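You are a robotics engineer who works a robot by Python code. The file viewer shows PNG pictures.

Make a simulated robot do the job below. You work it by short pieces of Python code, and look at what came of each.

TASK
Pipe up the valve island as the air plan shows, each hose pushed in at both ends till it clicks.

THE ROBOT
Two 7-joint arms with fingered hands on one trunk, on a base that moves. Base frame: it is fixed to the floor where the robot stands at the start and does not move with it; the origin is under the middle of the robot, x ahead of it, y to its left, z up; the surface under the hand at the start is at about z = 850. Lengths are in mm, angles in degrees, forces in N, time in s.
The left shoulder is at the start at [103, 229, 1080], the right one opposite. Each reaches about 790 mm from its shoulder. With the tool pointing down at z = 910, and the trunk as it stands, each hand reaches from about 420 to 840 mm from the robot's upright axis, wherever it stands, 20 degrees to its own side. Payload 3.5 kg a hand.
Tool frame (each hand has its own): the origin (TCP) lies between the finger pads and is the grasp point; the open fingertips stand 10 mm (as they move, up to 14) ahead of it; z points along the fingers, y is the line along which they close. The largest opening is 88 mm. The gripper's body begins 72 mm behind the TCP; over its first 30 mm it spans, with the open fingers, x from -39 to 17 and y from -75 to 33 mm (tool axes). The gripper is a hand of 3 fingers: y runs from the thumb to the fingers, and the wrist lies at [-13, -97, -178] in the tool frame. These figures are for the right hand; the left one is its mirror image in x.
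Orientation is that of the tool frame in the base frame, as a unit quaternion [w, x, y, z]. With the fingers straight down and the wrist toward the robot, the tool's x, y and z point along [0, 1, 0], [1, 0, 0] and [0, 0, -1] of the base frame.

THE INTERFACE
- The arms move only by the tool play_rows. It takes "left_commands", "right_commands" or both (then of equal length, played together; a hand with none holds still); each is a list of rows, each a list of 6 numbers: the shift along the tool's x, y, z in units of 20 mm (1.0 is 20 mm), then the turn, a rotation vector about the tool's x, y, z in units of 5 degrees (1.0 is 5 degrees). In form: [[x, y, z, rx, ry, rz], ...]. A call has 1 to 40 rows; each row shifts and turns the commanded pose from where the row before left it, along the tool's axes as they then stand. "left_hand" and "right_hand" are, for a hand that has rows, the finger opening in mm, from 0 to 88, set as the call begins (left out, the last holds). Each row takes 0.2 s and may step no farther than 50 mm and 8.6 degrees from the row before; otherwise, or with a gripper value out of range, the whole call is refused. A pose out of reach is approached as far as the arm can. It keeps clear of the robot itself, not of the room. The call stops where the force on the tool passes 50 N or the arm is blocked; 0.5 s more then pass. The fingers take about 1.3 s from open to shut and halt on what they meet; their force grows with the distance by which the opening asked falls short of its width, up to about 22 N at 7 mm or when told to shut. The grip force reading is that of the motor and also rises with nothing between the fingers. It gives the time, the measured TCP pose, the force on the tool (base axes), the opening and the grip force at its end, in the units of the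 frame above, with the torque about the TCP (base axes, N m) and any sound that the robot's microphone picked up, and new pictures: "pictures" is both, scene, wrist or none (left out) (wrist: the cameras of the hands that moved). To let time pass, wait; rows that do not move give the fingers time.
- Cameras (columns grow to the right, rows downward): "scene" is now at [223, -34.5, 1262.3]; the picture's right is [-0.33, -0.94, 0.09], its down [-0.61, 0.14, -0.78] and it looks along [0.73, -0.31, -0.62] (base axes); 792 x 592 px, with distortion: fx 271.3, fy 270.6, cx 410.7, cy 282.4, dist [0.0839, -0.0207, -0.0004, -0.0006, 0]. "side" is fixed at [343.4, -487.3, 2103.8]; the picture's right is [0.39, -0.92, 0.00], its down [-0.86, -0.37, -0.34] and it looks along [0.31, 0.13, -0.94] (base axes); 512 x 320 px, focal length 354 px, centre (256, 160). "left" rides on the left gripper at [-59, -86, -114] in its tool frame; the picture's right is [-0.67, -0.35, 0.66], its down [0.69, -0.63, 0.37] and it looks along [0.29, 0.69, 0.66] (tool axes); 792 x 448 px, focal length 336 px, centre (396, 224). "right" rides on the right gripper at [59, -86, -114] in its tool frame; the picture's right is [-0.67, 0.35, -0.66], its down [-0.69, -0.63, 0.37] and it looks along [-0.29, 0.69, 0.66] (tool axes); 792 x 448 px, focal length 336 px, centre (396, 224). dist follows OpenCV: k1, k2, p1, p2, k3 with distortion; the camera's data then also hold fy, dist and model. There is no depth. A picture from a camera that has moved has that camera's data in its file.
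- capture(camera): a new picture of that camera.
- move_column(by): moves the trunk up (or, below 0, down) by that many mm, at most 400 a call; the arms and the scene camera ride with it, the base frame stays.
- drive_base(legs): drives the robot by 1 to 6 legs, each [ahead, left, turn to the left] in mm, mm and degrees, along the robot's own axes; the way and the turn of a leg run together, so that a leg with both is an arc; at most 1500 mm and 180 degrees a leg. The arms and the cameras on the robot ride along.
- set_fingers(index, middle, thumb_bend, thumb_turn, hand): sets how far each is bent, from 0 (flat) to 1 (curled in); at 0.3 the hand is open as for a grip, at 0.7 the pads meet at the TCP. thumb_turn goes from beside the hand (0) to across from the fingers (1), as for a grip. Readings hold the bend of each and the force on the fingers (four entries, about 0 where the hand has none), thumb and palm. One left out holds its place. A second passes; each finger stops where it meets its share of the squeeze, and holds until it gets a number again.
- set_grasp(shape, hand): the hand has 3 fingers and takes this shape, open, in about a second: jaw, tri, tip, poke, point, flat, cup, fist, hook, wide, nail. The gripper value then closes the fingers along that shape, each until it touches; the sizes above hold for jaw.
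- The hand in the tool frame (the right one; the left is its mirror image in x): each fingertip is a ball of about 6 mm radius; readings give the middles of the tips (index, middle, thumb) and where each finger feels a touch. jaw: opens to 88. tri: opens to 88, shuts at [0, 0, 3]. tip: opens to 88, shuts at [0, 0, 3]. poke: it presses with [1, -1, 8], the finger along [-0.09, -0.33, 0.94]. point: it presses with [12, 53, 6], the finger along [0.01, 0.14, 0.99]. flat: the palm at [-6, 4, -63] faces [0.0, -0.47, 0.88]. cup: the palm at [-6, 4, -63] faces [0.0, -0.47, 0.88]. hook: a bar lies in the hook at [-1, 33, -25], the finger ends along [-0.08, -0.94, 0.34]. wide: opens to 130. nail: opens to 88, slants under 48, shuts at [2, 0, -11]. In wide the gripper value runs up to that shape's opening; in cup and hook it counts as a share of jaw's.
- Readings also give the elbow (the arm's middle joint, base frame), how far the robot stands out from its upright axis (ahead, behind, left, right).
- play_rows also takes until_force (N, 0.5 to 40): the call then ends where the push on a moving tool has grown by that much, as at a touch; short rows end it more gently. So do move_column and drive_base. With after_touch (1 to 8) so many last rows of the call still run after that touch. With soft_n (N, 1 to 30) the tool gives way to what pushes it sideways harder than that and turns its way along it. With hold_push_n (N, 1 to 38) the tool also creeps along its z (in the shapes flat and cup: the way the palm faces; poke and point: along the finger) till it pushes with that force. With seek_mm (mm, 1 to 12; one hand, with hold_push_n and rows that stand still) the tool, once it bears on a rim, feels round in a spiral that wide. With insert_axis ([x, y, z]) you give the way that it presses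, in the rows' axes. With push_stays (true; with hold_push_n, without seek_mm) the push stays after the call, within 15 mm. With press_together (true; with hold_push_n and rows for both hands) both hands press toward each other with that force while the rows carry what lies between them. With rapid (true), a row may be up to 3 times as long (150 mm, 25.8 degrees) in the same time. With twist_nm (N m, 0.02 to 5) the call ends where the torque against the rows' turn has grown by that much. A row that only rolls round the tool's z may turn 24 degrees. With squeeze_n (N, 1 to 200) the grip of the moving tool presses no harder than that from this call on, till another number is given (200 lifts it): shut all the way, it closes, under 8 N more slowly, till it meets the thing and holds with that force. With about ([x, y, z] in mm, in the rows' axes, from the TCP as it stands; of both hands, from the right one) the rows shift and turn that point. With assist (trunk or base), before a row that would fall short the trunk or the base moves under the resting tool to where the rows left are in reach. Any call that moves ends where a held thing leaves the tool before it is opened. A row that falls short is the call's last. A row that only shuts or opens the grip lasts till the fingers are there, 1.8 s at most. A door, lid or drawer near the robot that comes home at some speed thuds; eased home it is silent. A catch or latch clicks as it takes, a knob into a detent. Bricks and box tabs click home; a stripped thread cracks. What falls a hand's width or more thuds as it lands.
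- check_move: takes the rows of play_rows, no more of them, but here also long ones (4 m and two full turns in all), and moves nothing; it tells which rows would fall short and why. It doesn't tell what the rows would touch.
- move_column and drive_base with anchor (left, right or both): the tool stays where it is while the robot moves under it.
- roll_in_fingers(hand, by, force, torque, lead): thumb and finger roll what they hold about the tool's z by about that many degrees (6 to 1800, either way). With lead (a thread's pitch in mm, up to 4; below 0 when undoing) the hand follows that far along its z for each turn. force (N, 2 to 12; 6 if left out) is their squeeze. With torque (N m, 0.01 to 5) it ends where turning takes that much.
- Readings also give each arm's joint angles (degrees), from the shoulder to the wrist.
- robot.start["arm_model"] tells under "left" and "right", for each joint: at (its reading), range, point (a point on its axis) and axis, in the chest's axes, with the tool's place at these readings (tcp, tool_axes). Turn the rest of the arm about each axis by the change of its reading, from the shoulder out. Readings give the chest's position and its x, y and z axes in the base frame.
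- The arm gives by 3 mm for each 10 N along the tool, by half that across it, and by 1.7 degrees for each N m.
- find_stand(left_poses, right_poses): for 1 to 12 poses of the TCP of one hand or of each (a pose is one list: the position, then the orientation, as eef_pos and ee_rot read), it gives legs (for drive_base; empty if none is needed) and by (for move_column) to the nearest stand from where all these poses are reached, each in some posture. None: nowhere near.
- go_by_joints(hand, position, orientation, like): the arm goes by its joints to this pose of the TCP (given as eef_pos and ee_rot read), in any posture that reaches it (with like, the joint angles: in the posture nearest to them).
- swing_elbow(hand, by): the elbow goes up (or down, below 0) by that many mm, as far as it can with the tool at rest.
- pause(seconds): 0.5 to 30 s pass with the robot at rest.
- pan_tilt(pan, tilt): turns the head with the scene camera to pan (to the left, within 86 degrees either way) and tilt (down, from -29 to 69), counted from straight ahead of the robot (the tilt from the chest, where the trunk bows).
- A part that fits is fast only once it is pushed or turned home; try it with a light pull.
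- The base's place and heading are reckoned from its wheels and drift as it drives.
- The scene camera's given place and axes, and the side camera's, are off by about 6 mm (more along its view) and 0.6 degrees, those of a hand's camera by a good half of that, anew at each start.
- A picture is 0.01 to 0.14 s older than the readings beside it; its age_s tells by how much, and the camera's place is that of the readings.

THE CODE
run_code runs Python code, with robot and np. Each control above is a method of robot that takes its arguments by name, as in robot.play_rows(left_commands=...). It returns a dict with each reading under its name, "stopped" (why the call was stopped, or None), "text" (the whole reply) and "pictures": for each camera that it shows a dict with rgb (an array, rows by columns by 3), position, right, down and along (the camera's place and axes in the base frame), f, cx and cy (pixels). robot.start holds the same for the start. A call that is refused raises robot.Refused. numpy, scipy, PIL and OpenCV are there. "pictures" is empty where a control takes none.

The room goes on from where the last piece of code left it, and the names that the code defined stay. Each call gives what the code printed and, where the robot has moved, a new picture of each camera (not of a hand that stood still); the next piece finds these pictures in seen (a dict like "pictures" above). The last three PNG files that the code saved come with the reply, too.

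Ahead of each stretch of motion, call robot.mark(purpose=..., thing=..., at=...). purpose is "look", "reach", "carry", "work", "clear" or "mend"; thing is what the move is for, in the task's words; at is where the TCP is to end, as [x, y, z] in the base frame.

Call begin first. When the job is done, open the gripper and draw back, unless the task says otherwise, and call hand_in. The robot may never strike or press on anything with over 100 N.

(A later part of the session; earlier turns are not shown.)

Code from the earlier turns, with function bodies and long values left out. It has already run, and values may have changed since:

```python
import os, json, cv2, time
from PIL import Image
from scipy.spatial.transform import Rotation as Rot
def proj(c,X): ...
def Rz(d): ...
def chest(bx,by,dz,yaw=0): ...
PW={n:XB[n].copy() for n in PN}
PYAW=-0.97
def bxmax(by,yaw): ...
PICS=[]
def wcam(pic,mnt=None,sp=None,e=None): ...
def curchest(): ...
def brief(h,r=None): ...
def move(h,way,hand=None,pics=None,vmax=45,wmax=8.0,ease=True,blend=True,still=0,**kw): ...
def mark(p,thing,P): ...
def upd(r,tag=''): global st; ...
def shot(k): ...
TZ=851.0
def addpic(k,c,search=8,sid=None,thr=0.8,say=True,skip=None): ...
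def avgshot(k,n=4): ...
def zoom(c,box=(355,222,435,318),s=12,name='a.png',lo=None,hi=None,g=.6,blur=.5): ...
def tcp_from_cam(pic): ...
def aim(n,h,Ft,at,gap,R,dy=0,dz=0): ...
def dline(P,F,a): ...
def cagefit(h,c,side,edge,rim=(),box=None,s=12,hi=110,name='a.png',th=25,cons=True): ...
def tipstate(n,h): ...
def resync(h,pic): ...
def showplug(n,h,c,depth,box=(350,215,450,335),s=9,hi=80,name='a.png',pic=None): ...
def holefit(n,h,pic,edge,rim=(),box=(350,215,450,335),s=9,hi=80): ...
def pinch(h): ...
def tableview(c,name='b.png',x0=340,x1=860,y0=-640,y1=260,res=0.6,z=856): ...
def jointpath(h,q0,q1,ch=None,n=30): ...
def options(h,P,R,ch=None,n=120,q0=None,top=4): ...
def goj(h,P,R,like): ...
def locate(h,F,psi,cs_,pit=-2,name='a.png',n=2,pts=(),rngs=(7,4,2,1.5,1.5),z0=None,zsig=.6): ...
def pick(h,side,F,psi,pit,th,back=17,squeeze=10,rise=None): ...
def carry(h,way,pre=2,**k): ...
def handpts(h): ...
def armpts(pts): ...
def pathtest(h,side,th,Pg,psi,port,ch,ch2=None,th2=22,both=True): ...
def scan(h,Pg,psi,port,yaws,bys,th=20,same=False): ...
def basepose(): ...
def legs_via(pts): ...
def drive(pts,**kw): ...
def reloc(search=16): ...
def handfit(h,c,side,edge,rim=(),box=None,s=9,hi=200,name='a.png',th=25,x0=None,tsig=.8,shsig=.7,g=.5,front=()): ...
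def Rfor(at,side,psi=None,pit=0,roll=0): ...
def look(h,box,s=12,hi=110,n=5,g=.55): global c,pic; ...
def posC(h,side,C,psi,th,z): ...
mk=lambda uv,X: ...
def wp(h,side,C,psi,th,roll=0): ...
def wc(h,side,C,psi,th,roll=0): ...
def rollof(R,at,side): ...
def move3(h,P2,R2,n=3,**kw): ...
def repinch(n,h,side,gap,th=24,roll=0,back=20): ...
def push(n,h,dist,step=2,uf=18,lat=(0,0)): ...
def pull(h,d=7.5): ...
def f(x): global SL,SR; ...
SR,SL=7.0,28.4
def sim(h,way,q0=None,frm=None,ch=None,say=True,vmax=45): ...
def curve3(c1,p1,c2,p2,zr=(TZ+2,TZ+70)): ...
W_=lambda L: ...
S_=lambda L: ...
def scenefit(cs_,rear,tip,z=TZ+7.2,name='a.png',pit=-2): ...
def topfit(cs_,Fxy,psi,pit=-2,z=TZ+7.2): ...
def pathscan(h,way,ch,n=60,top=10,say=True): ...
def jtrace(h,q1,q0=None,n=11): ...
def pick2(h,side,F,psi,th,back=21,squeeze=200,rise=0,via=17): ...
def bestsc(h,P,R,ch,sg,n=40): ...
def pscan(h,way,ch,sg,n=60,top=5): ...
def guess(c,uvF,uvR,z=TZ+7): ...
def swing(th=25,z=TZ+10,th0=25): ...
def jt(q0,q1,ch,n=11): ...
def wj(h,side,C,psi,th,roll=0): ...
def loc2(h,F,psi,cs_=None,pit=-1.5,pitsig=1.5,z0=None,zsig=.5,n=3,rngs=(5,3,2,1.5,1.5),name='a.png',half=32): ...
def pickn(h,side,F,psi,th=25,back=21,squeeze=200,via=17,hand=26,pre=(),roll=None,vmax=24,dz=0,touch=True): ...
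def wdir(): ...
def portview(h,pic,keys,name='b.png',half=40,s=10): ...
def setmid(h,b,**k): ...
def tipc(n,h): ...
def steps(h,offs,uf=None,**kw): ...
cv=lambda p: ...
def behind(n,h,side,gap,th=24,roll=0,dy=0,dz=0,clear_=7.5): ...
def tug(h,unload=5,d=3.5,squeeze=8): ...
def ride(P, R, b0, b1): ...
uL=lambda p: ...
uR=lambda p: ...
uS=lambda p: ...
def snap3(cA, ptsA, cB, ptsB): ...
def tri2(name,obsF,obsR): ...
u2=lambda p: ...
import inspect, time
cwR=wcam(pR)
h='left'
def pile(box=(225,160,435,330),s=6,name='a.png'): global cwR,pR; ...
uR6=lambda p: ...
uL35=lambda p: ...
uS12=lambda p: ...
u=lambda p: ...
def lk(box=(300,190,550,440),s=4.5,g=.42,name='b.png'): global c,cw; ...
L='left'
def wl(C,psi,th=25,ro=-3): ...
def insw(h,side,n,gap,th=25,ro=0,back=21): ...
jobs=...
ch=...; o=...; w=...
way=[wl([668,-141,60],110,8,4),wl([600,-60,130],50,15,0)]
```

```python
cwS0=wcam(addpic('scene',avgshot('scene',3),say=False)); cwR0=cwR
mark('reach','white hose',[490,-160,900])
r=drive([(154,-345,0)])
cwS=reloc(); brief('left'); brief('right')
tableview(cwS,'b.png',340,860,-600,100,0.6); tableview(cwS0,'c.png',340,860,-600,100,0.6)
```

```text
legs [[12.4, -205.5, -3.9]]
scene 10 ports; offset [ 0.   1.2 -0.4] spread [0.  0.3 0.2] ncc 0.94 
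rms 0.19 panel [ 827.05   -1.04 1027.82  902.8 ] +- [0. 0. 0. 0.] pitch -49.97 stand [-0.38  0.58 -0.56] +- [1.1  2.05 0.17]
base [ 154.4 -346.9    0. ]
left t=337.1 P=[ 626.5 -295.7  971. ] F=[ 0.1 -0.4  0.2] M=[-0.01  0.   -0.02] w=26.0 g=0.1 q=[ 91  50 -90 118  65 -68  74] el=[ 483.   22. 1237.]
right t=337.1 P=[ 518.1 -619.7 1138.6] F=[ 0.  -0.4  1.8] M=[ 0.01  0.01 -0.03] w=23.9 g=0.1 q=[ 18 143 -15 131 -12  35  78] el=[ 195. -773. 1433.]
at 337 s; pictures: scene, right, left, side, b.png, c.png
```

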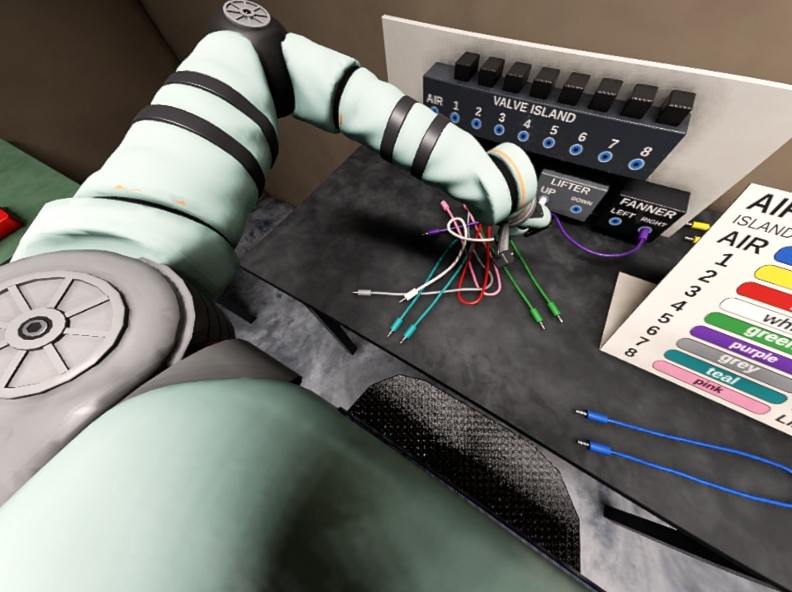

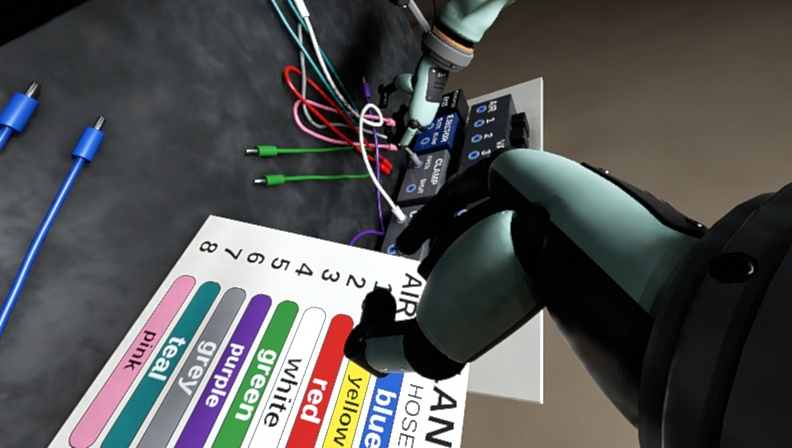

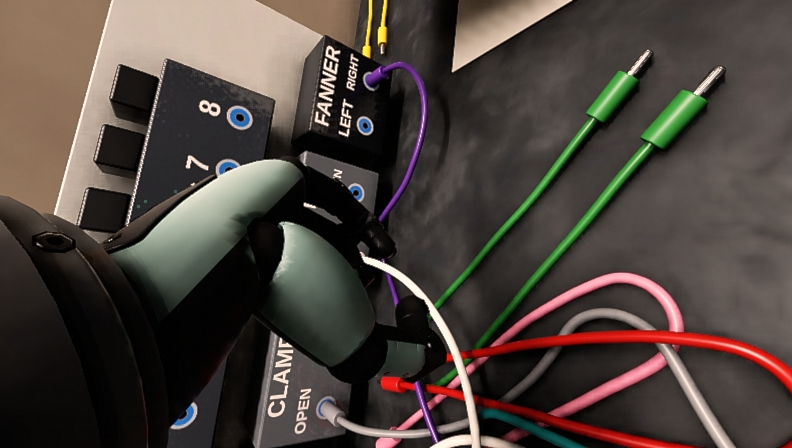

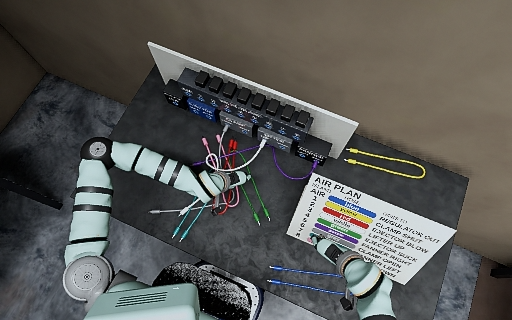

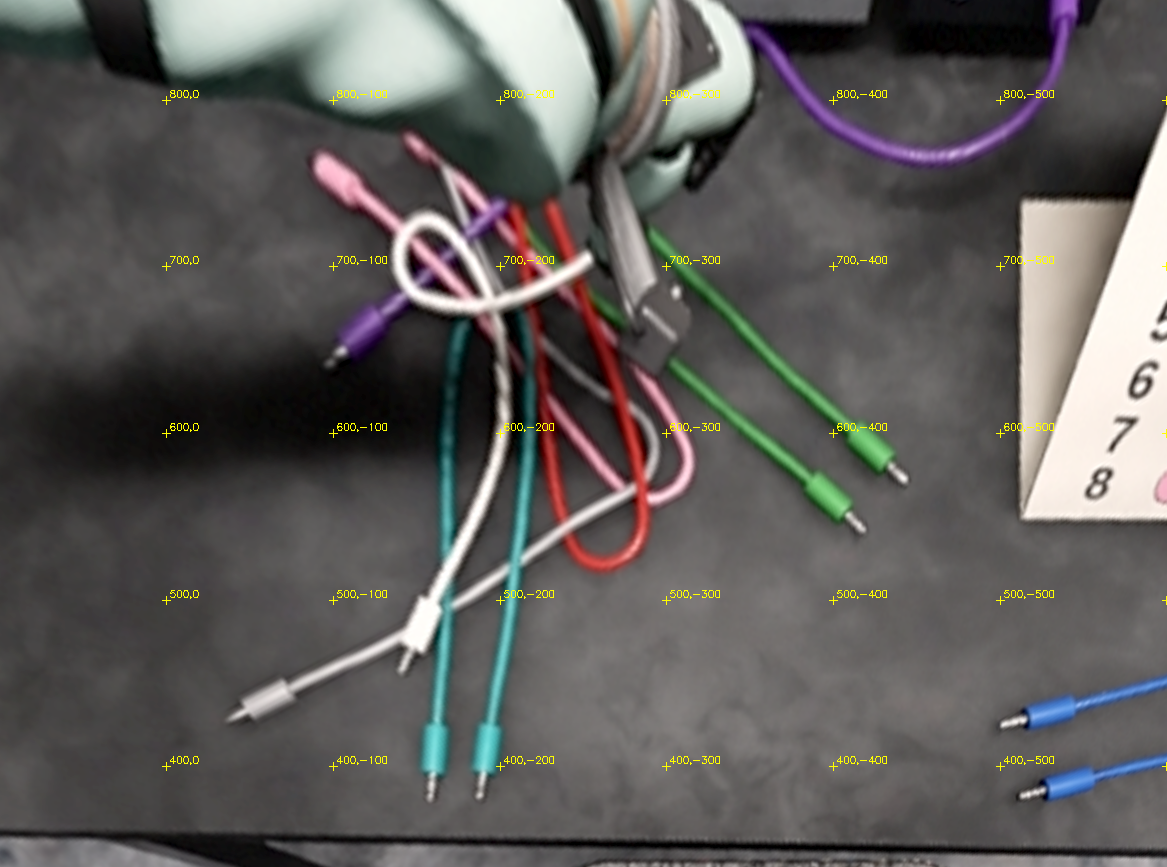

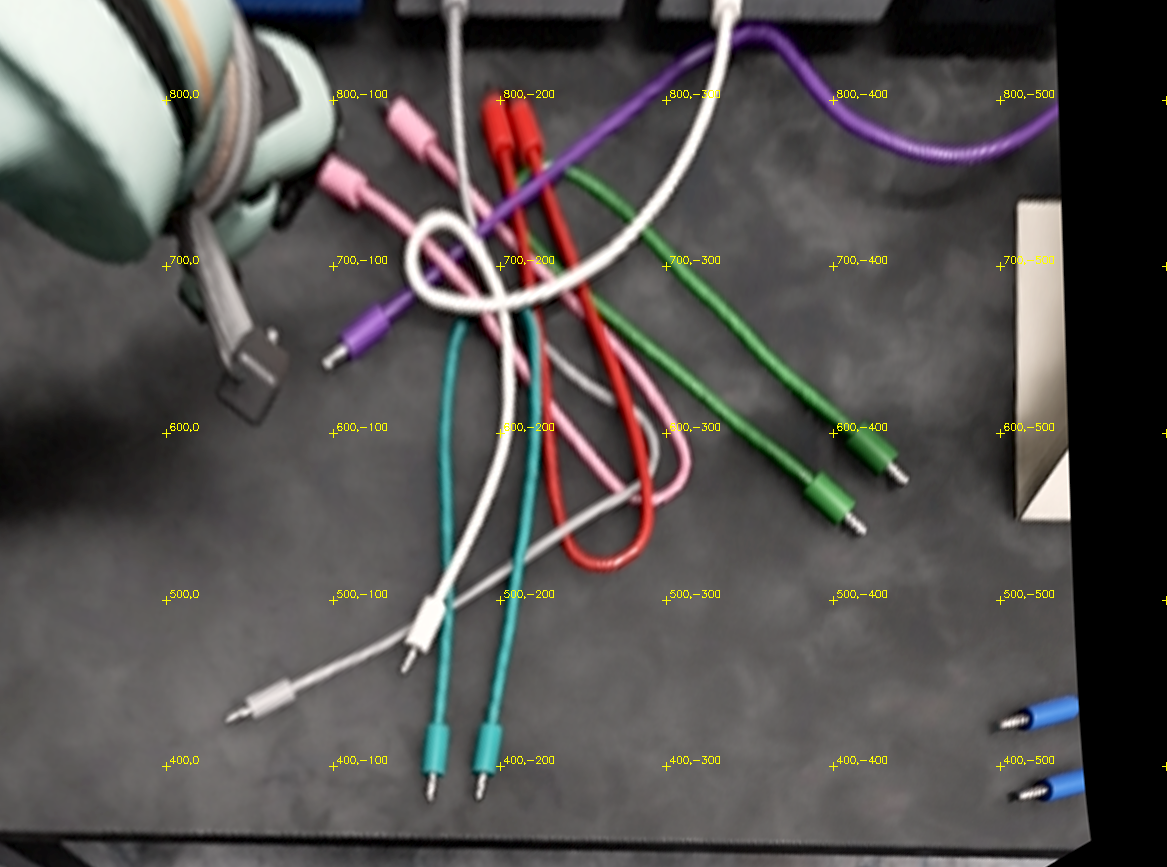

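```python
pSide=shot('side')
cs2=wcam(dict(k='side',c=pSide,e=np.zeros(6),s=0)) if False else None
for p in PICS[::-1]:
    if p['k']=='side': cSide=wcam(p); break
cSide=dict(cSide); cSide['rgb']=avgshot('side',4)['rgb']
tableview(cSide,'a.png',340,1000,-950,-450,0.6)
zoom(PICS[-1]['c'] if PICS[-1]['k']=='scene' else avgshot('scene'),(340,170,680,350),4,'b.png',hi=220,g=.6)
print(len(PICS),[p['k'] for p in PICS[-8:]])
```

```text
104 ['right', 'right', 'scene', 'scene', 'right', 'right', 'scene', 'scene']
at 337 s; pictures: a.png, b.png
```

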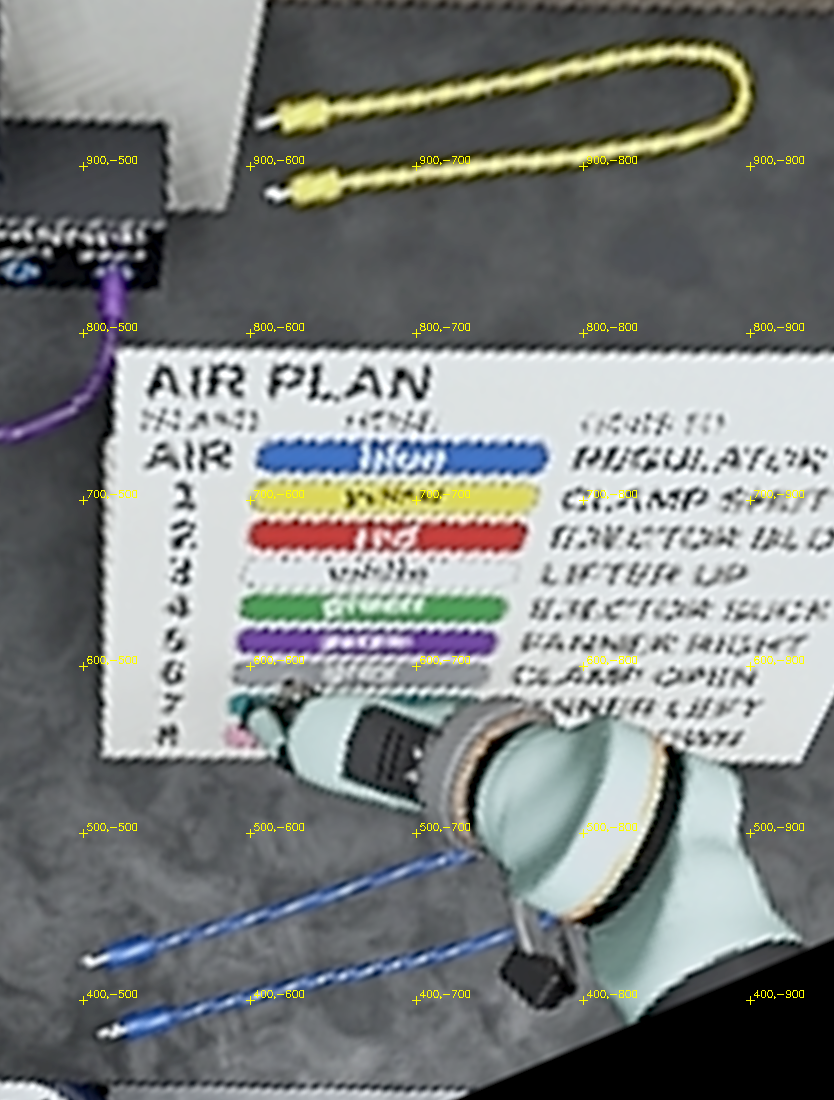

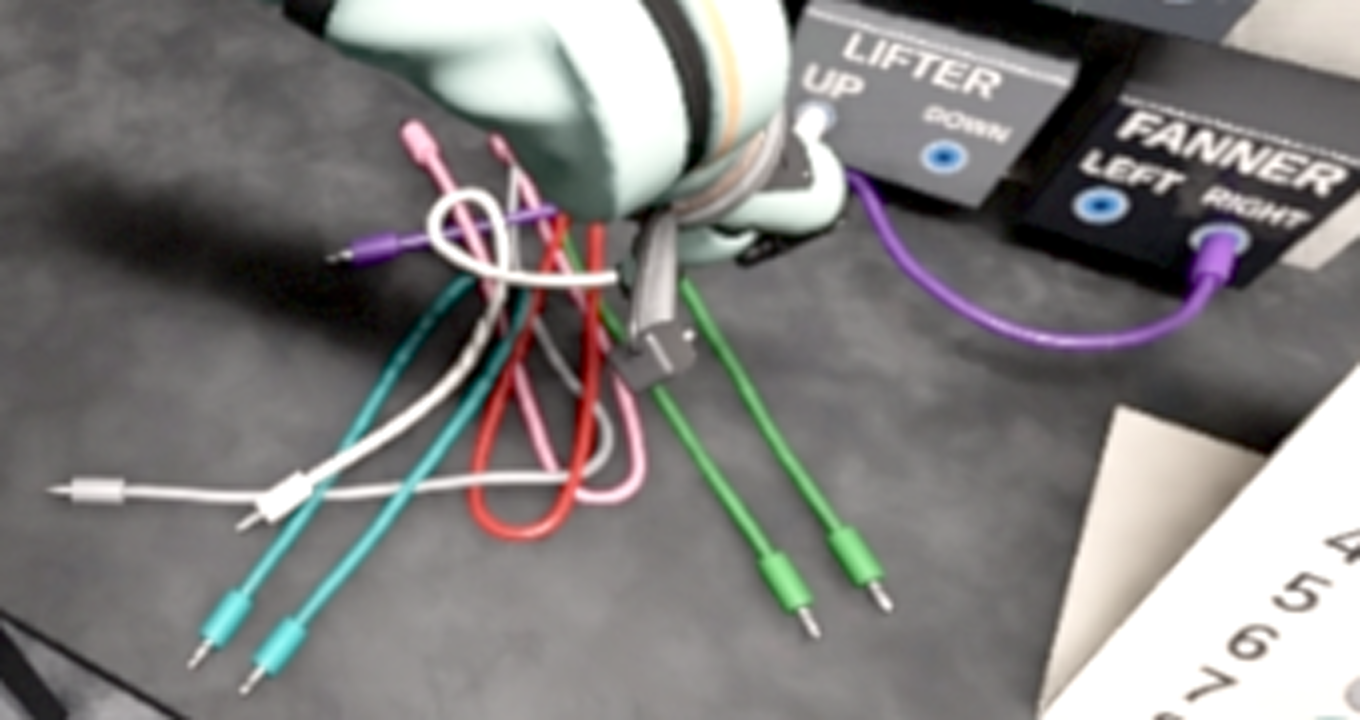

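```python
from scipy.optimize import minimize
NS=44; LH=531.; LS=LH/NS
def k0prof(sign=1,R=24.,ang=182):
    s=np.arange(NS+1)*LS; a,b=LH/2-R*np.radians(ang)/2,LH/2+R*np.radians(ang)/2
    ov=np.clip(np.minimum(s+LS/2,b)-np.maximum(s-LS/2,a),0,None); k=np.zeros((NS+1,3)); k[:,2]=sign*ov/R; return k
K0=k0prof()
RP=dict(Lg=150.,GJ=.75,plug=150.)
def hat(v):
    M=np.zeros(v.shape[:-1]+(3,3)); M[...,0,1]=-v[...,2]; M[...,0,2]=v[...,1]; M[...,1,0]=v[...,2]; M[...,1,2]=-v[...,0]; M[...,2,0]=-v[...,1]; M[...,2,1]=v[...,0]; return M
def Jl(v):
    t=np.linalg.norm(v,axis=-1)[...,None,None]+1e-9; H=hat(v); return np.eye(3)+(1-np.cos(t))/t**2*H+(t-np.sin(t))/t**3*H@H
def Jli(v):
    t=np.linalg.norm(v,axis=-1)[...,None,None]+1e-6; H=hat(v); return np.eye(3)-.5*H+(1/t**2-(1+np.cos(t))/(2*t*np.sin(t)))*H@H
II,JJ=np.triu_indices(NS+1,5)
def rodE(Rs,P0,RA,PB,RB,pins=(),freeB=None,selfc=True):
    # Rs: NS frames (x along the hose from end A to end B); energies in EI/mm
    X=np.vstack([P0,P0+np.cumsum(Rs[:,:,0]*LS,0)]); w=1/RP['Lg']**3; G=np.zeros_like(X); E=0
    m=np.full(NS+1,LS*w); m[0]/=2; m[-1]/=2
    if PB is None: m[-1]+=RP['plug']*w
    E+=(m*(X[:,2]-TZ)).sum(); G[:,2]+=m
    pen=np.clip(TZ+3.5-X[:,2],0,None); kt=2e-5; E+=.5*kt*(pen**2).sum(); G[:,2]-=kt*pen
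    pen=np.clip(X[:,0]-(822+.018*(X[:,1]+300)),0,None); E+=.5*kt*(pen**2).sum(); G[:,0]+=kt*pen
    if PB is not None: d=X[-1]-PB; E+=.5*2e-4*d@d; G[-1]+=2e-4*d
    for i,p,k in pins: d=(X[i]-p)*k[1]; E+=.5*k[0]*d@d; G[i]+=k[0]*d*k[1]
    if selfc:
        d=X[II]-X[JJ]; r=np.linalg.norm(d,axis=1); s=r<12
        if s.any():
            pn=12-r[s]; E+=.5*6e-5*(pn**2).sum(); g=-(6e-5*pn/r[s])[:,None]*d[s]; np.add.at(G,II[s],g); np.add.at(G,JJ[s],-g)
    Fs=np.cumsum(G[::-1],0)[::-1][1:]; T=np.cross(Rs[:,:,0]*LS,Fs)
    Ra=np.concatenate([RA[None],Rs,(Rs[-1] if RB is None else RB)[None]]); om=Rot.from_matrix(np.einsum('nji,njk->nik',Ra[:-1],Ra[1:])).as_rotvec()
    Kd=np.tile([RP['GJ'],1,1.],(NS+1,1))/LS; Kd[0]*=2; Kd[-1]*=2
    if freeB is not None: Kd[-1]*=freeB
    if RP.get('freeA'): Kd[0,0]=0
    dv=om-K0; E+=.5*(Kd*dv**2).sum(); M=np.einsum('nij,nj->ni',Ra[:-1],np.einsum('nji,nj->ni',Jli(om),Kd*dv))
    T+=M[:-1]-M[1:]
    return E,T,X,M,(None if PB is None else 2e-4*(X[-1]-PB))
def rodsolve(Rs,P0,RA,PB,RB,outer=3,it=120,**k):
    for o in range(outer):
        def f(x):
            v=np.cumsum(x.reshape(-1,3),0)*.3; R=Rot.from_rotvec(v).as_matrix()@Rs; E,T,*_=rodE(R,P0,RA,PB,RB,**k); g=np.einsum('nji,nj->ni',Jl(v),T)*.3
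            return E*100,np.cumsum(g[::-1],0)[::-1].ravel()*100
        def f2(x):
            v=x.reshape(-1,3); R=Rot.from_rotvec(v).as_matrix()@Rs; E,T,*_=rodE(R,P0,RA,PB,RB,**k); return E*100,np.einsum('nji,nj->ni',Jl(v),T).ravel()*100
        r=minimize(f2,np.zeros(NS*3),jac=True,method='L-BFGS-B',options=dict(maxiter=it,maxcor=30,gtol=1e-5,ftol=1e-12)); Rs=Rot.from_rotvec(r.x.reshape(-1,3)).as_matrix()@Rs
        if np.abs(r.x).max()<2e-3: break
    return Rs
def rodfrom(pts,RA,roll=0):
    pts=np.array(pts,float); s=np.r_[0,np.cumsum(np.linalg.norm(np.diff(pts,axis=0),axis=1))]; from scipy.interpolate import CubicSpline
    cs=CubicSpline(s,pts); u=np.linspace(0,s[-1],2000); p=cs(u); a=np.r_[0,np.cumsum(np.linalg.norm(np.diff(p,axis=0),axis=1))]
    X=cs(np.interp(np.linspace(0,a[-1],NS+1),a,u)); t=np.diff(X,axis=0); t/=np.linalg.norm(t,axis=1)[:,None]; R=RA; out=[]
    for ti in t:
        R=Rot.align_vectors([ti],[R[:,0]])[0].as_matrix()@R; out.append(R)
    return np.array(out),X,a[-1]
def frameA(roll): return Rz(PYAW+180)@Rot.from_euler('x',roll,degrees=True).as_matrix()
def rear(n): return PW[n]+Rz(PYAW)@[-SL,0,0]
uT=lambda c,p:proj(c,np.array([[860-p[1]*.6,100-p[0]*.6,856.]]))[0]
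Wp=snap3(cwS0,[uT(cwS0,p) for p in [(712,85),(680,165),(630,238),(570,285),(500,305),(440,302),(413,270),(425,225),(455,218),(485,255),(505,330),(507,420),(487,500),(455,570),(440,600)]],cwR0,[np.array(p)/5+[185,110] for p in [(790,1100),(720,1010),(670,900),(647,780),(650,660),(675,570),(720,505),(760,492),(800,525),(812,575),(790,605),(740,612),(660,595),(570,535),(480,440),(400,300),(340,160),(290,40)]])
```

```text
[ 760. -306.   50.] 0.6
[ 724. -292.   43.] 0.4
[ 688. -267.   37.] 0.4
[ 662. -233.   36.] 0.2
[ 657. -195.   29.] 0.4
[ 669. -162.   17.] 0.1
[ 681. -146.   24.] 0.3
[ 706. -152.   25.] 0.1
[ 696. -167.   41.] 1.0
[ 687. -187.   28.] 0.1
[ 652. -200.   18.] 0.6
[ 602. -202.   14.] 0.4
[ 555. -190.   14.] 0.9
[ 513. -171.   15.] 0.7
[ 495. -162.   15.] 0.2
at 337 s; pictures: none, as the robot has not moved
```

```python
import matplotlib; matplotlib.use('Agg'); import matplotlib.pyplot as plt
```

```text
Traceback (most recent call last):
  File "code272", line 2, in <module>
    import matplotlib; matplotlib.use('Agg'); import matplotlib.pyplot as plt
    ^^^^^^^^^^^^^^^^^
ModuleNotFoundError: No module named 'matplotlib'
at 337 s; pictures: none, as the robot has not moved
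```

```python
def plot3(curves,name='a.png',dots=()):
    s=1.3; W=int(760*s); H1=int(520*s); H2=int(400*s); im=np.full((H1+H2,W+int(420*s),3),40,np.uint8)
    top=lambda X:np.c_[(120-X[:,1])*s,(860-X[:,0])*s].astype(np.int32)
    fr=lambda X:np.c_[(120-X[:,1])*s,H1+(TZ+390-X[:,2])*s].astype(np.int32)
    sd_=lambda X:np.c_[W+(X[:,2]-TZ+10)*s,(860-X[:,0])*s].astype(np.int32)
    for x in range(400,900,100):
        for y in range(-600,200,100): cv2.drawMarker(im,tuple(top(np.array([[x,y,0.]]))[0].tolist()),(110,110,110),cv2.MARKER_CROSS,6,1)
    cv2.line(im,(0,H1+int(390*s)),(W,H1+int(390*s)),(110,110,110),1); cv2.line(im,(W+13,0),(W+13,H1),(110,110,110),1)
    for n_,p in PW.items():
        for f_ in (top,fr): q=f_(p[None])[0]; cv2.circle(im,tuple(q.tolist()),4,(80,160,255),1)
        cv2.putText(im,n_,tuple((fr(p[None])[0]+[-8,-8]).tolist()),0,.4,(200,200,200),1)
    for X,col in curves:
        for f_ in (top,fr,sd_): cv2.polylines(im,[f_(X)],False,col,2,cv2.LINE_AA); cv2.circle(im,tuple(f_(X)[-1].tolist()),4,col,-1)
    for X,col in dots:
        for f_ in (top,fr,sd_):
            for q in f_(X): cv2.circle(im,tuple(q.tolist()),3,col,1)
    Image.fromarray(im).save(name)
COL=[(255,255,255),(255,90,90),(90,255,90),(120,160,255),(255,255,0),(255,0,255),(0,255,255),(255,160,0)]
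Wd=np.delete(Wp,8,0); pts=np.vstack([rear('UP'),Wd]); R0,X0,ln=rodfrom(pts,frameA(0)); print(ln)
def dist2(X,P):
    Y=np.vstack([X[:-1]+(X[1:]-X[:-1])*t for t in (0,.25,.5,.75)]); return np.linalg.norm(P[:,None]-Y[None],axis=2).min(1)
out=[];t0=time.time()
PBw=Wd[-1]; pinsW=[(NS,PBw,(2e-5,np.ones(3))),(NS-8,Wd[-4],(2e-6,np.array([1,1,1.])))]
for Lg in (110,150,200):
  for roll in (180,140,220):
    RP['Lg']=Lg; RA=frameA(roll); R0,X0,ln=rodfrom(pts,RA)
    Rs=rodsolve(R0,rear('UP'),RA,None,None,pins=pinsW,outer=4); E,T,X,M,F=rodE(Rs,rear('UP'),RA,None,None,pins=pinsW); print(Lg,roll,round(E,4),dist2(X,Wd).round(),round(time.time()-t0,1))
    if roll==180: out.append((X,COL[len(out)]))
plot3(out,dots=[(Wd,(255,255,0))])
```

```text
539.5212459349377
110 180 0.0217 [ 3.  7. 17. 29. 27. 16. 21. 24. 19. 15. 11. 10.  8. 11.] 0.2
110 140 0.0232 [ 3.  7. 17. 29. 27. 16. 22. 24. 20. 15. 11. 10.  8. 11.] 0.3
110 220 0.0216 [ 3.  7. 17. 30. 26. 16. 20. 24. 18. 15. 12. 10.  9. 10.] 0.5
150 180 0.0173 [ 2.  6. 16. 28. 25. 15. 20. 24. 16. 15. 10.  8.  5.  7.] 0.6
150 140 0.0188 [ 2.  6. 16. 28. 26. 15. 21. 24. 17. 15. 10.  8.  5.  8.] 0.8
150 220 0.0172 [ 2.  6. 16. 28. 24. 15. 18. 23. 14. 14. 10.  7.  4.  7.] 0.9
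200 180 0.0154 [ 1.  6. 16. 27. 21. 14. 17. 24. 13. 10.  6.  4.  2.  6.] 1.1
200 140 0.0169 [ 1.  7. 15. 24. 14. 12.  5. 12.  9.  4.  5.  4.  2.  7.] 1.3
200 220 0.015 [ 1.  9. 19. 29. 24. 25. 13. 17.  8. 15. 11.  7.  2.  6.] 1.6
at 337 s; pictures: a.png
```

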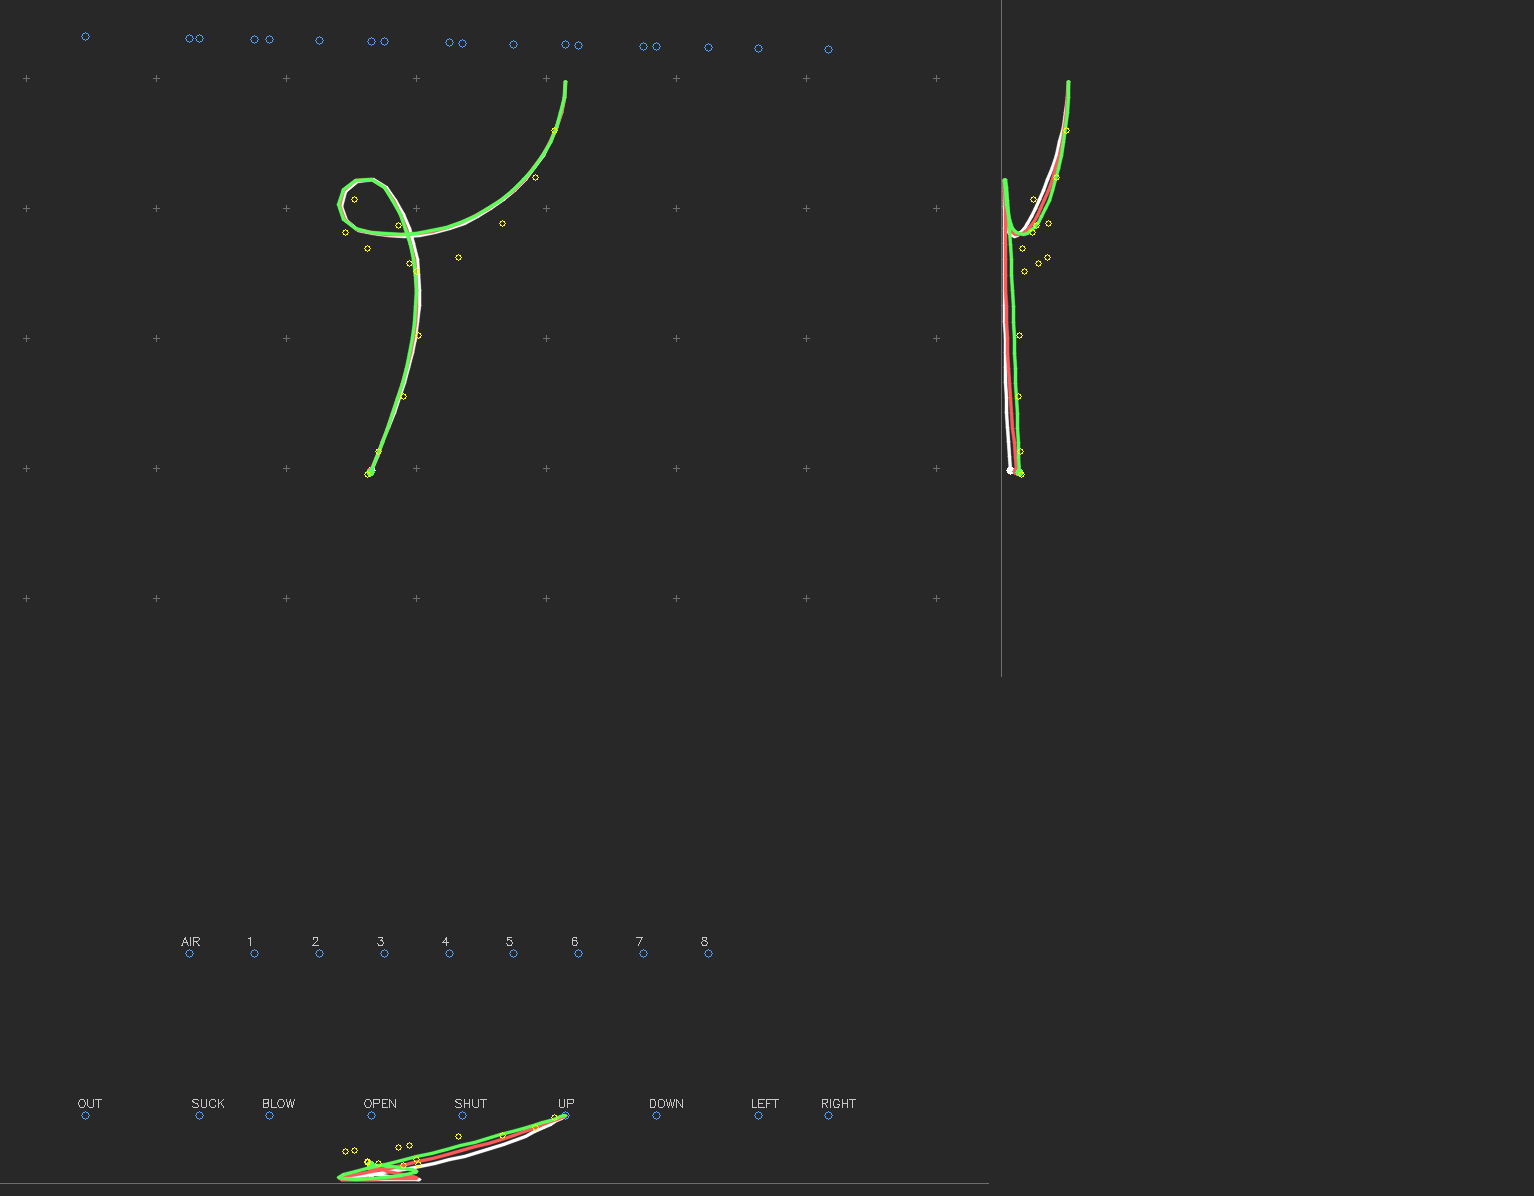

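```python
src=inspect.getsource(rodE).replace("    if freeB is not None: Kd[-1]*=freeB\n","    if freeB is not None: Kd[-1]=2/LS\n").replace("    dv=om-K0; E+=","    dv=om-K0\n    if freeB is not None: dv[-1]-=.995*freeB*(freeB@dv[-1])\n    E+=")
src=src.replace("E+=.5*(Kd*dv**2).sum()","E+=.5*(Kd*dv*(om-K0)).sum()")
exec(src)
class Hose:
    def __init__(s,port,roll,pts,pins):
        s.P0=rear(port); s.RA=frameA(roll); s.Rs,_,ln=rodfrom(np.vstack([s.P0,pts]),s.RA); s.Rs=rodsolve(s.Rs,s.P0,s.RA,None,None,pins=pins,outer=5); s.E,_,s.X,_,_=rodE(s.Rs,s.P0,s.RA,None,None,pins=pins)
    def grab(s,psi,roll=0):
        # grip frame: x along the plug, y the pinch axis
        G=Rz(psi)@Rot.from_euler('x',roll,degrees=True).as_matrix(); R=s.Rs[-1]; R=Rot.align_vectors([G[:,0]],[R[:,0]])[0].as_matrix()@R; s.off=G.T@R; s.pose=np.r_[s.X[-1],psi,roll,0]; s.n=s.off.T@[0,1,0]
    def go(s,P,psi,roll=0,pit=0,free=True,n=None):
        tgt=np.r_[P,psi,roll,pit]; d=tgt-s.pose; n=n or int(max(np.linalg.norm(d[:3])/30,np.abs(d[3:]).max()/15))+1; p0=s.pose.copy()
        for i in range(1,n+1):
            p=p0+d*i/n; s.G=Rz(p[3])@Rot.from_euler('y',-p[5],degrees=True).as_matrix()@Rot.from_euler('x',p[4],degrees=True).as_matrix(); k=dict(freeB=s.n if free else None)
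            s.Rs=rodsolve(s.Rs,s.P0,s.RA,p[:3],s.G@s.off,outer=3 if i<n else 8,**k)
        s.pose=tgt; s.E,_,s.X,s.M,s.F=rodE(s.Rs,s.P0,s.RA,tgt[:3],s.G@s.off,**k); a=s.Rs[-1][:,0]; s.dirn=(np.degrees(np.arctan2(a[1],a[0])),np.degrees(np.arcsin(a[2]))); return s.X
    def release(s):
        pins=[(NS,s.X[-1].copy(),(2e-5,np.ones(3))),(NS-1,s.X[-2].copy(),(2e-6,np.ones(3)))]; s.Rs=rodsolve(s.Rs,s.P0,s.RA,None,None,pins=pins,outer=8); s.E,_,s.X,_,_=rodE(s.Rs,s.P0,s.RA,None,None,pins=pins); return s.X
import copy
RP['Lg']=170; t0=time.time()
Hw=Hose('UP',160,Wd,pinsW); Hw.grab(155)
Z=np.array([0,0,TZ])
out=[(Hw.X,(120,120,120))]
for i,path in enumerate([[([520,-190,220],155),([490,-390,150],150),([410,-335,10],120)],
                         [([520,-190,220],155),([470,-400,150],185),([410,-435,10],205)],
                         [([560,-200,280],150),([520,-420,200],110),([420,-330,10],80)]]):
    H=copy.deepcopy(Hw)
    for P,psi in path: X=H.go(P+Z,psi); print(i,P,round(H.E,4),np.round(H.dirn)); out.append((X,tuple(int(v*.5) for v in COL[i+1])))
    out.append((H.release(),COL[i+1])); print(round(H.E,4),round(time.time()-t0,1))
plot3(out)
```

```text
0 [520, -190, 220] 0.0255 [155.  50.]
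0 [490, -390, 150] 0.0222 [156.  57.]
0 [410, -335, 10] 0.0288 [126.   6.]
0.0167 3.9
1 [520, -190, 220] 0.0255 [155.  50.]
1 [470, -400, 150] 0.0202 [-173.   36.]
1 [410, -435, 10] 0.0203 [-155.    3.]
0.0177 7.4
2 [560, -200, 280] 0.0305 [150.  61.]
2 [520, -420, 200] 0.0273 [-82.  80.]
2 [420, -330, 10] 0.0279 [-102.   11.]
0.016 11.5
at 337 s; pictures: a.png
```

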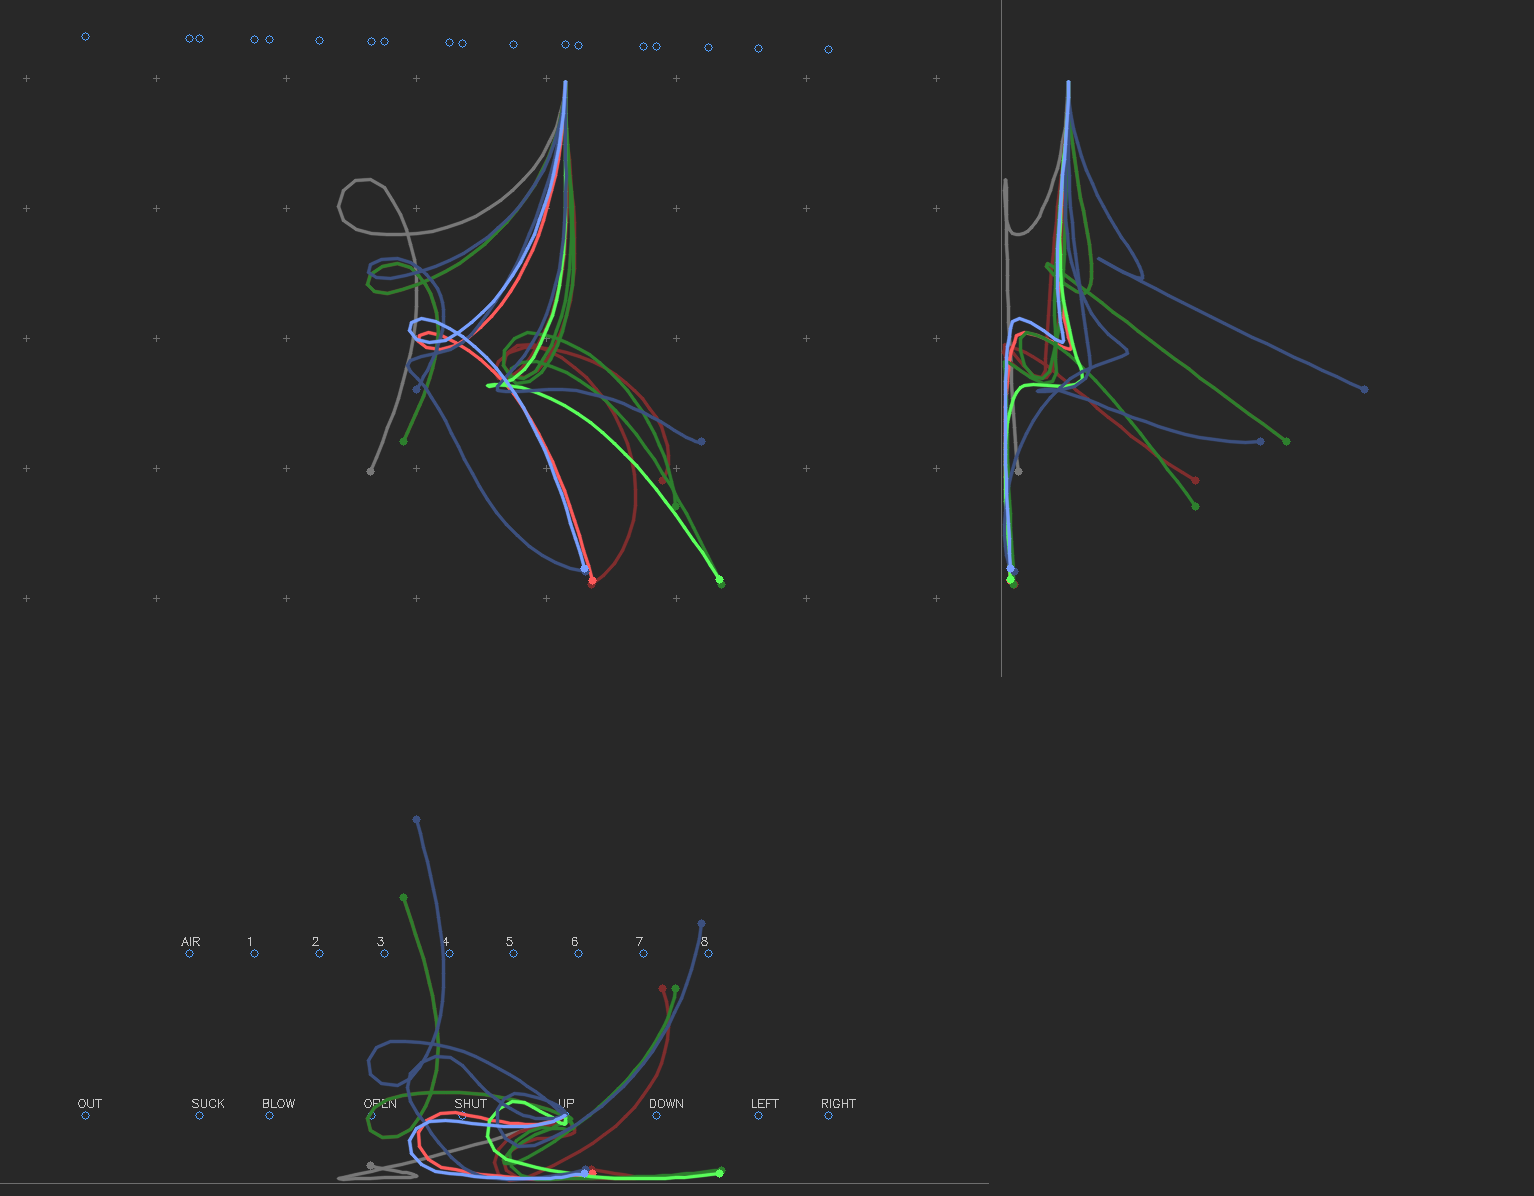

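```python
out=[]; HH=[]
for i,path in enumerate([[([520,-200,200],160),([490,-420,170],220),([500,-570,10],262)],
                         [([520,-200,200],160),([470,-420,170],210),([470,-600,60],240),([495,-620,10],255)],
                         [([520,-200,200],160),([520,-420,170],230),([620,-470,10],300)],
                         [([520,-200,200],160),([450,-420,150],200),([400,-470,10],215)]]):
    H=copy.deepcopy(Hw)
    for P,psi in path: X=H.go(P+Z,psi); print(i,P,round(H.E,4),np.round(H.dirn),'F',(H.F*RP['Lg']**3).round())
    out.append((X,tuple(int(v*.5) for v in COL[i+1])))
    out.append((H.release(),COL[i+1])); print(round(H.E,4)); HH.append(H)
plot3(out)
```

```text
0 [520, -200, 200] 0.0229 [160.  51.] F [ 249. -220. -471.]
0 [490, -420, 170] 0.0198 [-141.   38.] F [ 528.  204. -518.]
0 [500, -570, 10] 0.0225 [-101.    1.] F [ 621.  528. -121.]
0.0179
1 [520, -200, 200] 0.0229 [160.  51.] F [ 249. -220. -471.]
1 [470, -420, 170] 0.022 [-150.   35.] F [ 610.  242. -542.]
1 [470, -600, 60] 0.0301 [-121.   12.] F [ 748.  748. -282.]
1 [495, -620, 10] 0.0288 [-107.    0.] F [692. 782. -99.]
0.0226
2 [520, -200, 200] 0.0229 [160.  51.] F [ 249. -220. -471.]
2 [520, -420, 170] 0.0173 [-131.   45.] F [ 377.  150. -471.]
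2 [620, -470, 10] 0.0102 [-64.   5.] F [415.  51. -81.]
0.0067
3 [520, -200, 200] 0.0229 [160.  51.] F [ 249. -220. -471.]
3 [450, -420, 150] 0.0227 [-159.   30.] F [ 695.  284. -502.]
3 [400, -470, 10] 0.0241 [-146.    2.] F [808. 347. -80.]
0.0198
at 337 s; pictures: a.png
```

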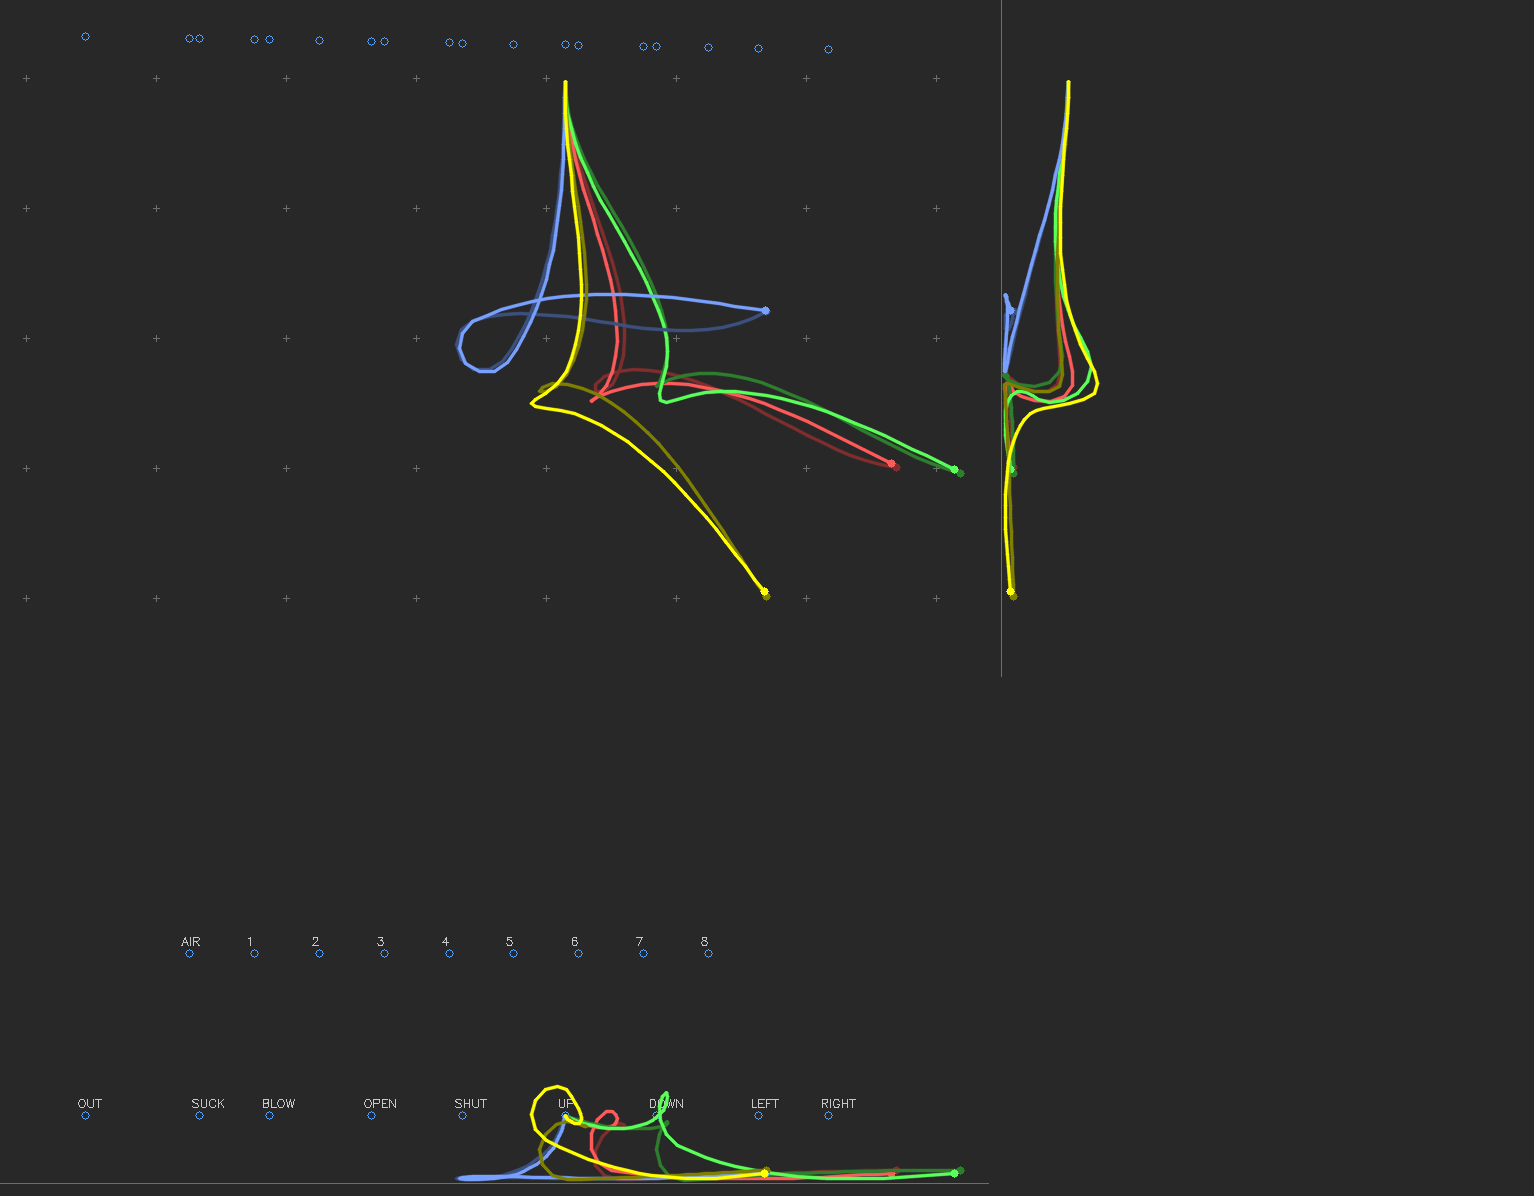

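```python
Rr_='right'
def wr(C,psi,th=25,ro=3): return wp(Rr_,1,np.array(C,float)+[0,0,TZ],psi,th,ro)
ch=curchest()
for nm,p0,th in [('rev',-25,0),('rev',-25,15),('rev',-25,-12),('fwd',155,25),('fwd',155,10),('fwd',155,0)]:
  for dp in (100,70):
    w=[wr([483,-155,45],p0,th),wr([483,-155,14],p0,th),wr([510,-200,190],p0+5,th),wr([480,-420,160],p0+dp*.55,th),wr([495,-590,12],p0+dp,th)]
    for sg in (1,-1):
        o=pscan(Rr_,w,ch,sg,n=50,top=4); print(nm,th,dp,sg,round(o[0]),o[1].round() if o[1] is not None else None,o[2])
```

```text
rev 0 100 1 4 [ 138.  -15. -135.   95.  157.   25.   -4.] [4, 10, 21, 18]
rev 0 100 -1 18 [ 83.  10. -90.  97.  56. -57.  72.] [31, 36, 22, 18]
rev 0 70 1 5 [ 140.  -16. -136.   95.  155.   25.   -0.] [4, 10, 17, 20]
rev 0 70 -1 19 [ 53.   2. -64.  96.  53. -82.  48.] [28, 34, 19, 23]
rev 15 100 1 -128 [ 123.   -6. -119.   98. -157.   46.  -88.] [3, 6, 7, -128]
rev 15 100 -1 16 [ 56.   0. -71.  98.  44. -91.  55.] [25, 30, 15, 17]
rev 15 70 1 -115 [ 117.   -3. -115.   98. -157.   50.  -97.] [3, 6, 8, -114]
rev 15 70 -1 10 [ 70.   4. -81.  98.  49. -84.  68.] [26, 31, 9, 14]
rev -12 100 1 13 [ 124.   -4. -130.   93.  145.   17.    0.] [15, 18, 18, 13]
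rev -12 100 -1 13 [ 48.   2. -57.  93.  62. -79.  40.] [28, 34, 21, 13]
rev -12 70 1 16 [ 125.   -4. -130.   93.  143.   18.    2.] [15, 18, 23, 20]
rev -12 70 -1 21 [ 64.  10. -72.  94.  65. -62.  50.] [33, 38, 26, 20]
fwd 25 100 1 -999 None None
fwd 25 100 -1 -999 None None
fwd 25 70 1 -999 None None
fwd 25 70 -1 -999 None None
fwd 10 100 1 -999 None None
fwd 10 100 -1 -999 None None
fwd 10 70 1 -999 None None
fwd 10 70 -1 -999 None None
fwd 0 100 1 -999 None None
fwd 0 100 -1 -999 None None
fwd 0 70 1 -999 None None
fwd 0 70 -1 -999 None None
at 337 s; pictures: none, as the robot has not moved
```

```python
way=[wl([680,-180,135],56,15),wl([745,-90,75],62,15)]; sim(L,way)
Pw,Rw=wr([480,-185,130],-25,0)
opts=options(Rr_,Pw,Rw)
```

```text
0 q [ 106   62 -115  113   55  -44   76] minscore 28 lim 28 arm 250 hand 115 body 242
1 q [ 81  64 -94  92  60 -39  52] minscore 37 lim 37 arm 192 hand 50 body 290
0 [ 113   18 -103  110 -141   41 -111] score 23 elbow [ 498. -523. 1297.] {'arm': 129, 'hand': 48, 'tcp': 51, 'body': 114, 'dev': 131, 'zmin': 970, 'maxj': 190}
1 [ 103   20  -93  110 -143   52 -126] score 21 elbow [ 511. -546. 1248.] {'arm': 122, 'hand': 44, 'tcp': 53, 'body': 114, 'dev': 117, 'zmin': 970, 'maxj': 205}
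2 [ 122   15 -110  110 -144   33  -96] score 20 elbow [ 480. -499. 1333.] {'arm': 135, 'hand': 51, 'tcp': 48, 'body': 114, 'dev': 144, 'zmin': 970, 'maxj': 174}
3 [ 129   12 -116  109 -151   26  -80] score 13 elbow [ 460. -476. 1358.] {'arm': 140, 'hand': 53, 'tcp': 47, 'body': 96, 'dev': 155, 'zmin': 970, 'maxj': 158}
4 [ 70  13 -65 109  69 -87  64] score 35 elbow [ 485. -564. 1080.] {'arm': 99, 'hand': -3, 'tcp': 0, 'body': 114, 'dev': 197, 'zmin': 970, 'maxj': 130}
5 [ 121   16 -109  110   54  -34   98] score 34 elbow [ 483. -503. 1327.] {'arm': 134, 'hand': 84, 'tcp': 82, 'body': 114, 'dev': 167, 'zmin': 970, 'maxj': 127}
6 [ 84  18 -77 110  69 -72  71] score 34 elbow [ 509. -566. 1154.] {'arm': 109, 'hand': 19, 'tcp': 4, 'body': 114, 'dev': 186, 'zmin': 970, 'maxj': 125}
7 [ 138    7 -123  109   22  -21  140] score 24 elbow [ 429. -443. 1382.] {'arm': 145, 'hand': 108, 'tcp': 105, 'body': 53, 'dev': 158, 'zmin': 970, 'maxj': 136}
at 337 s; pictures: none, as the robot has not moved
```

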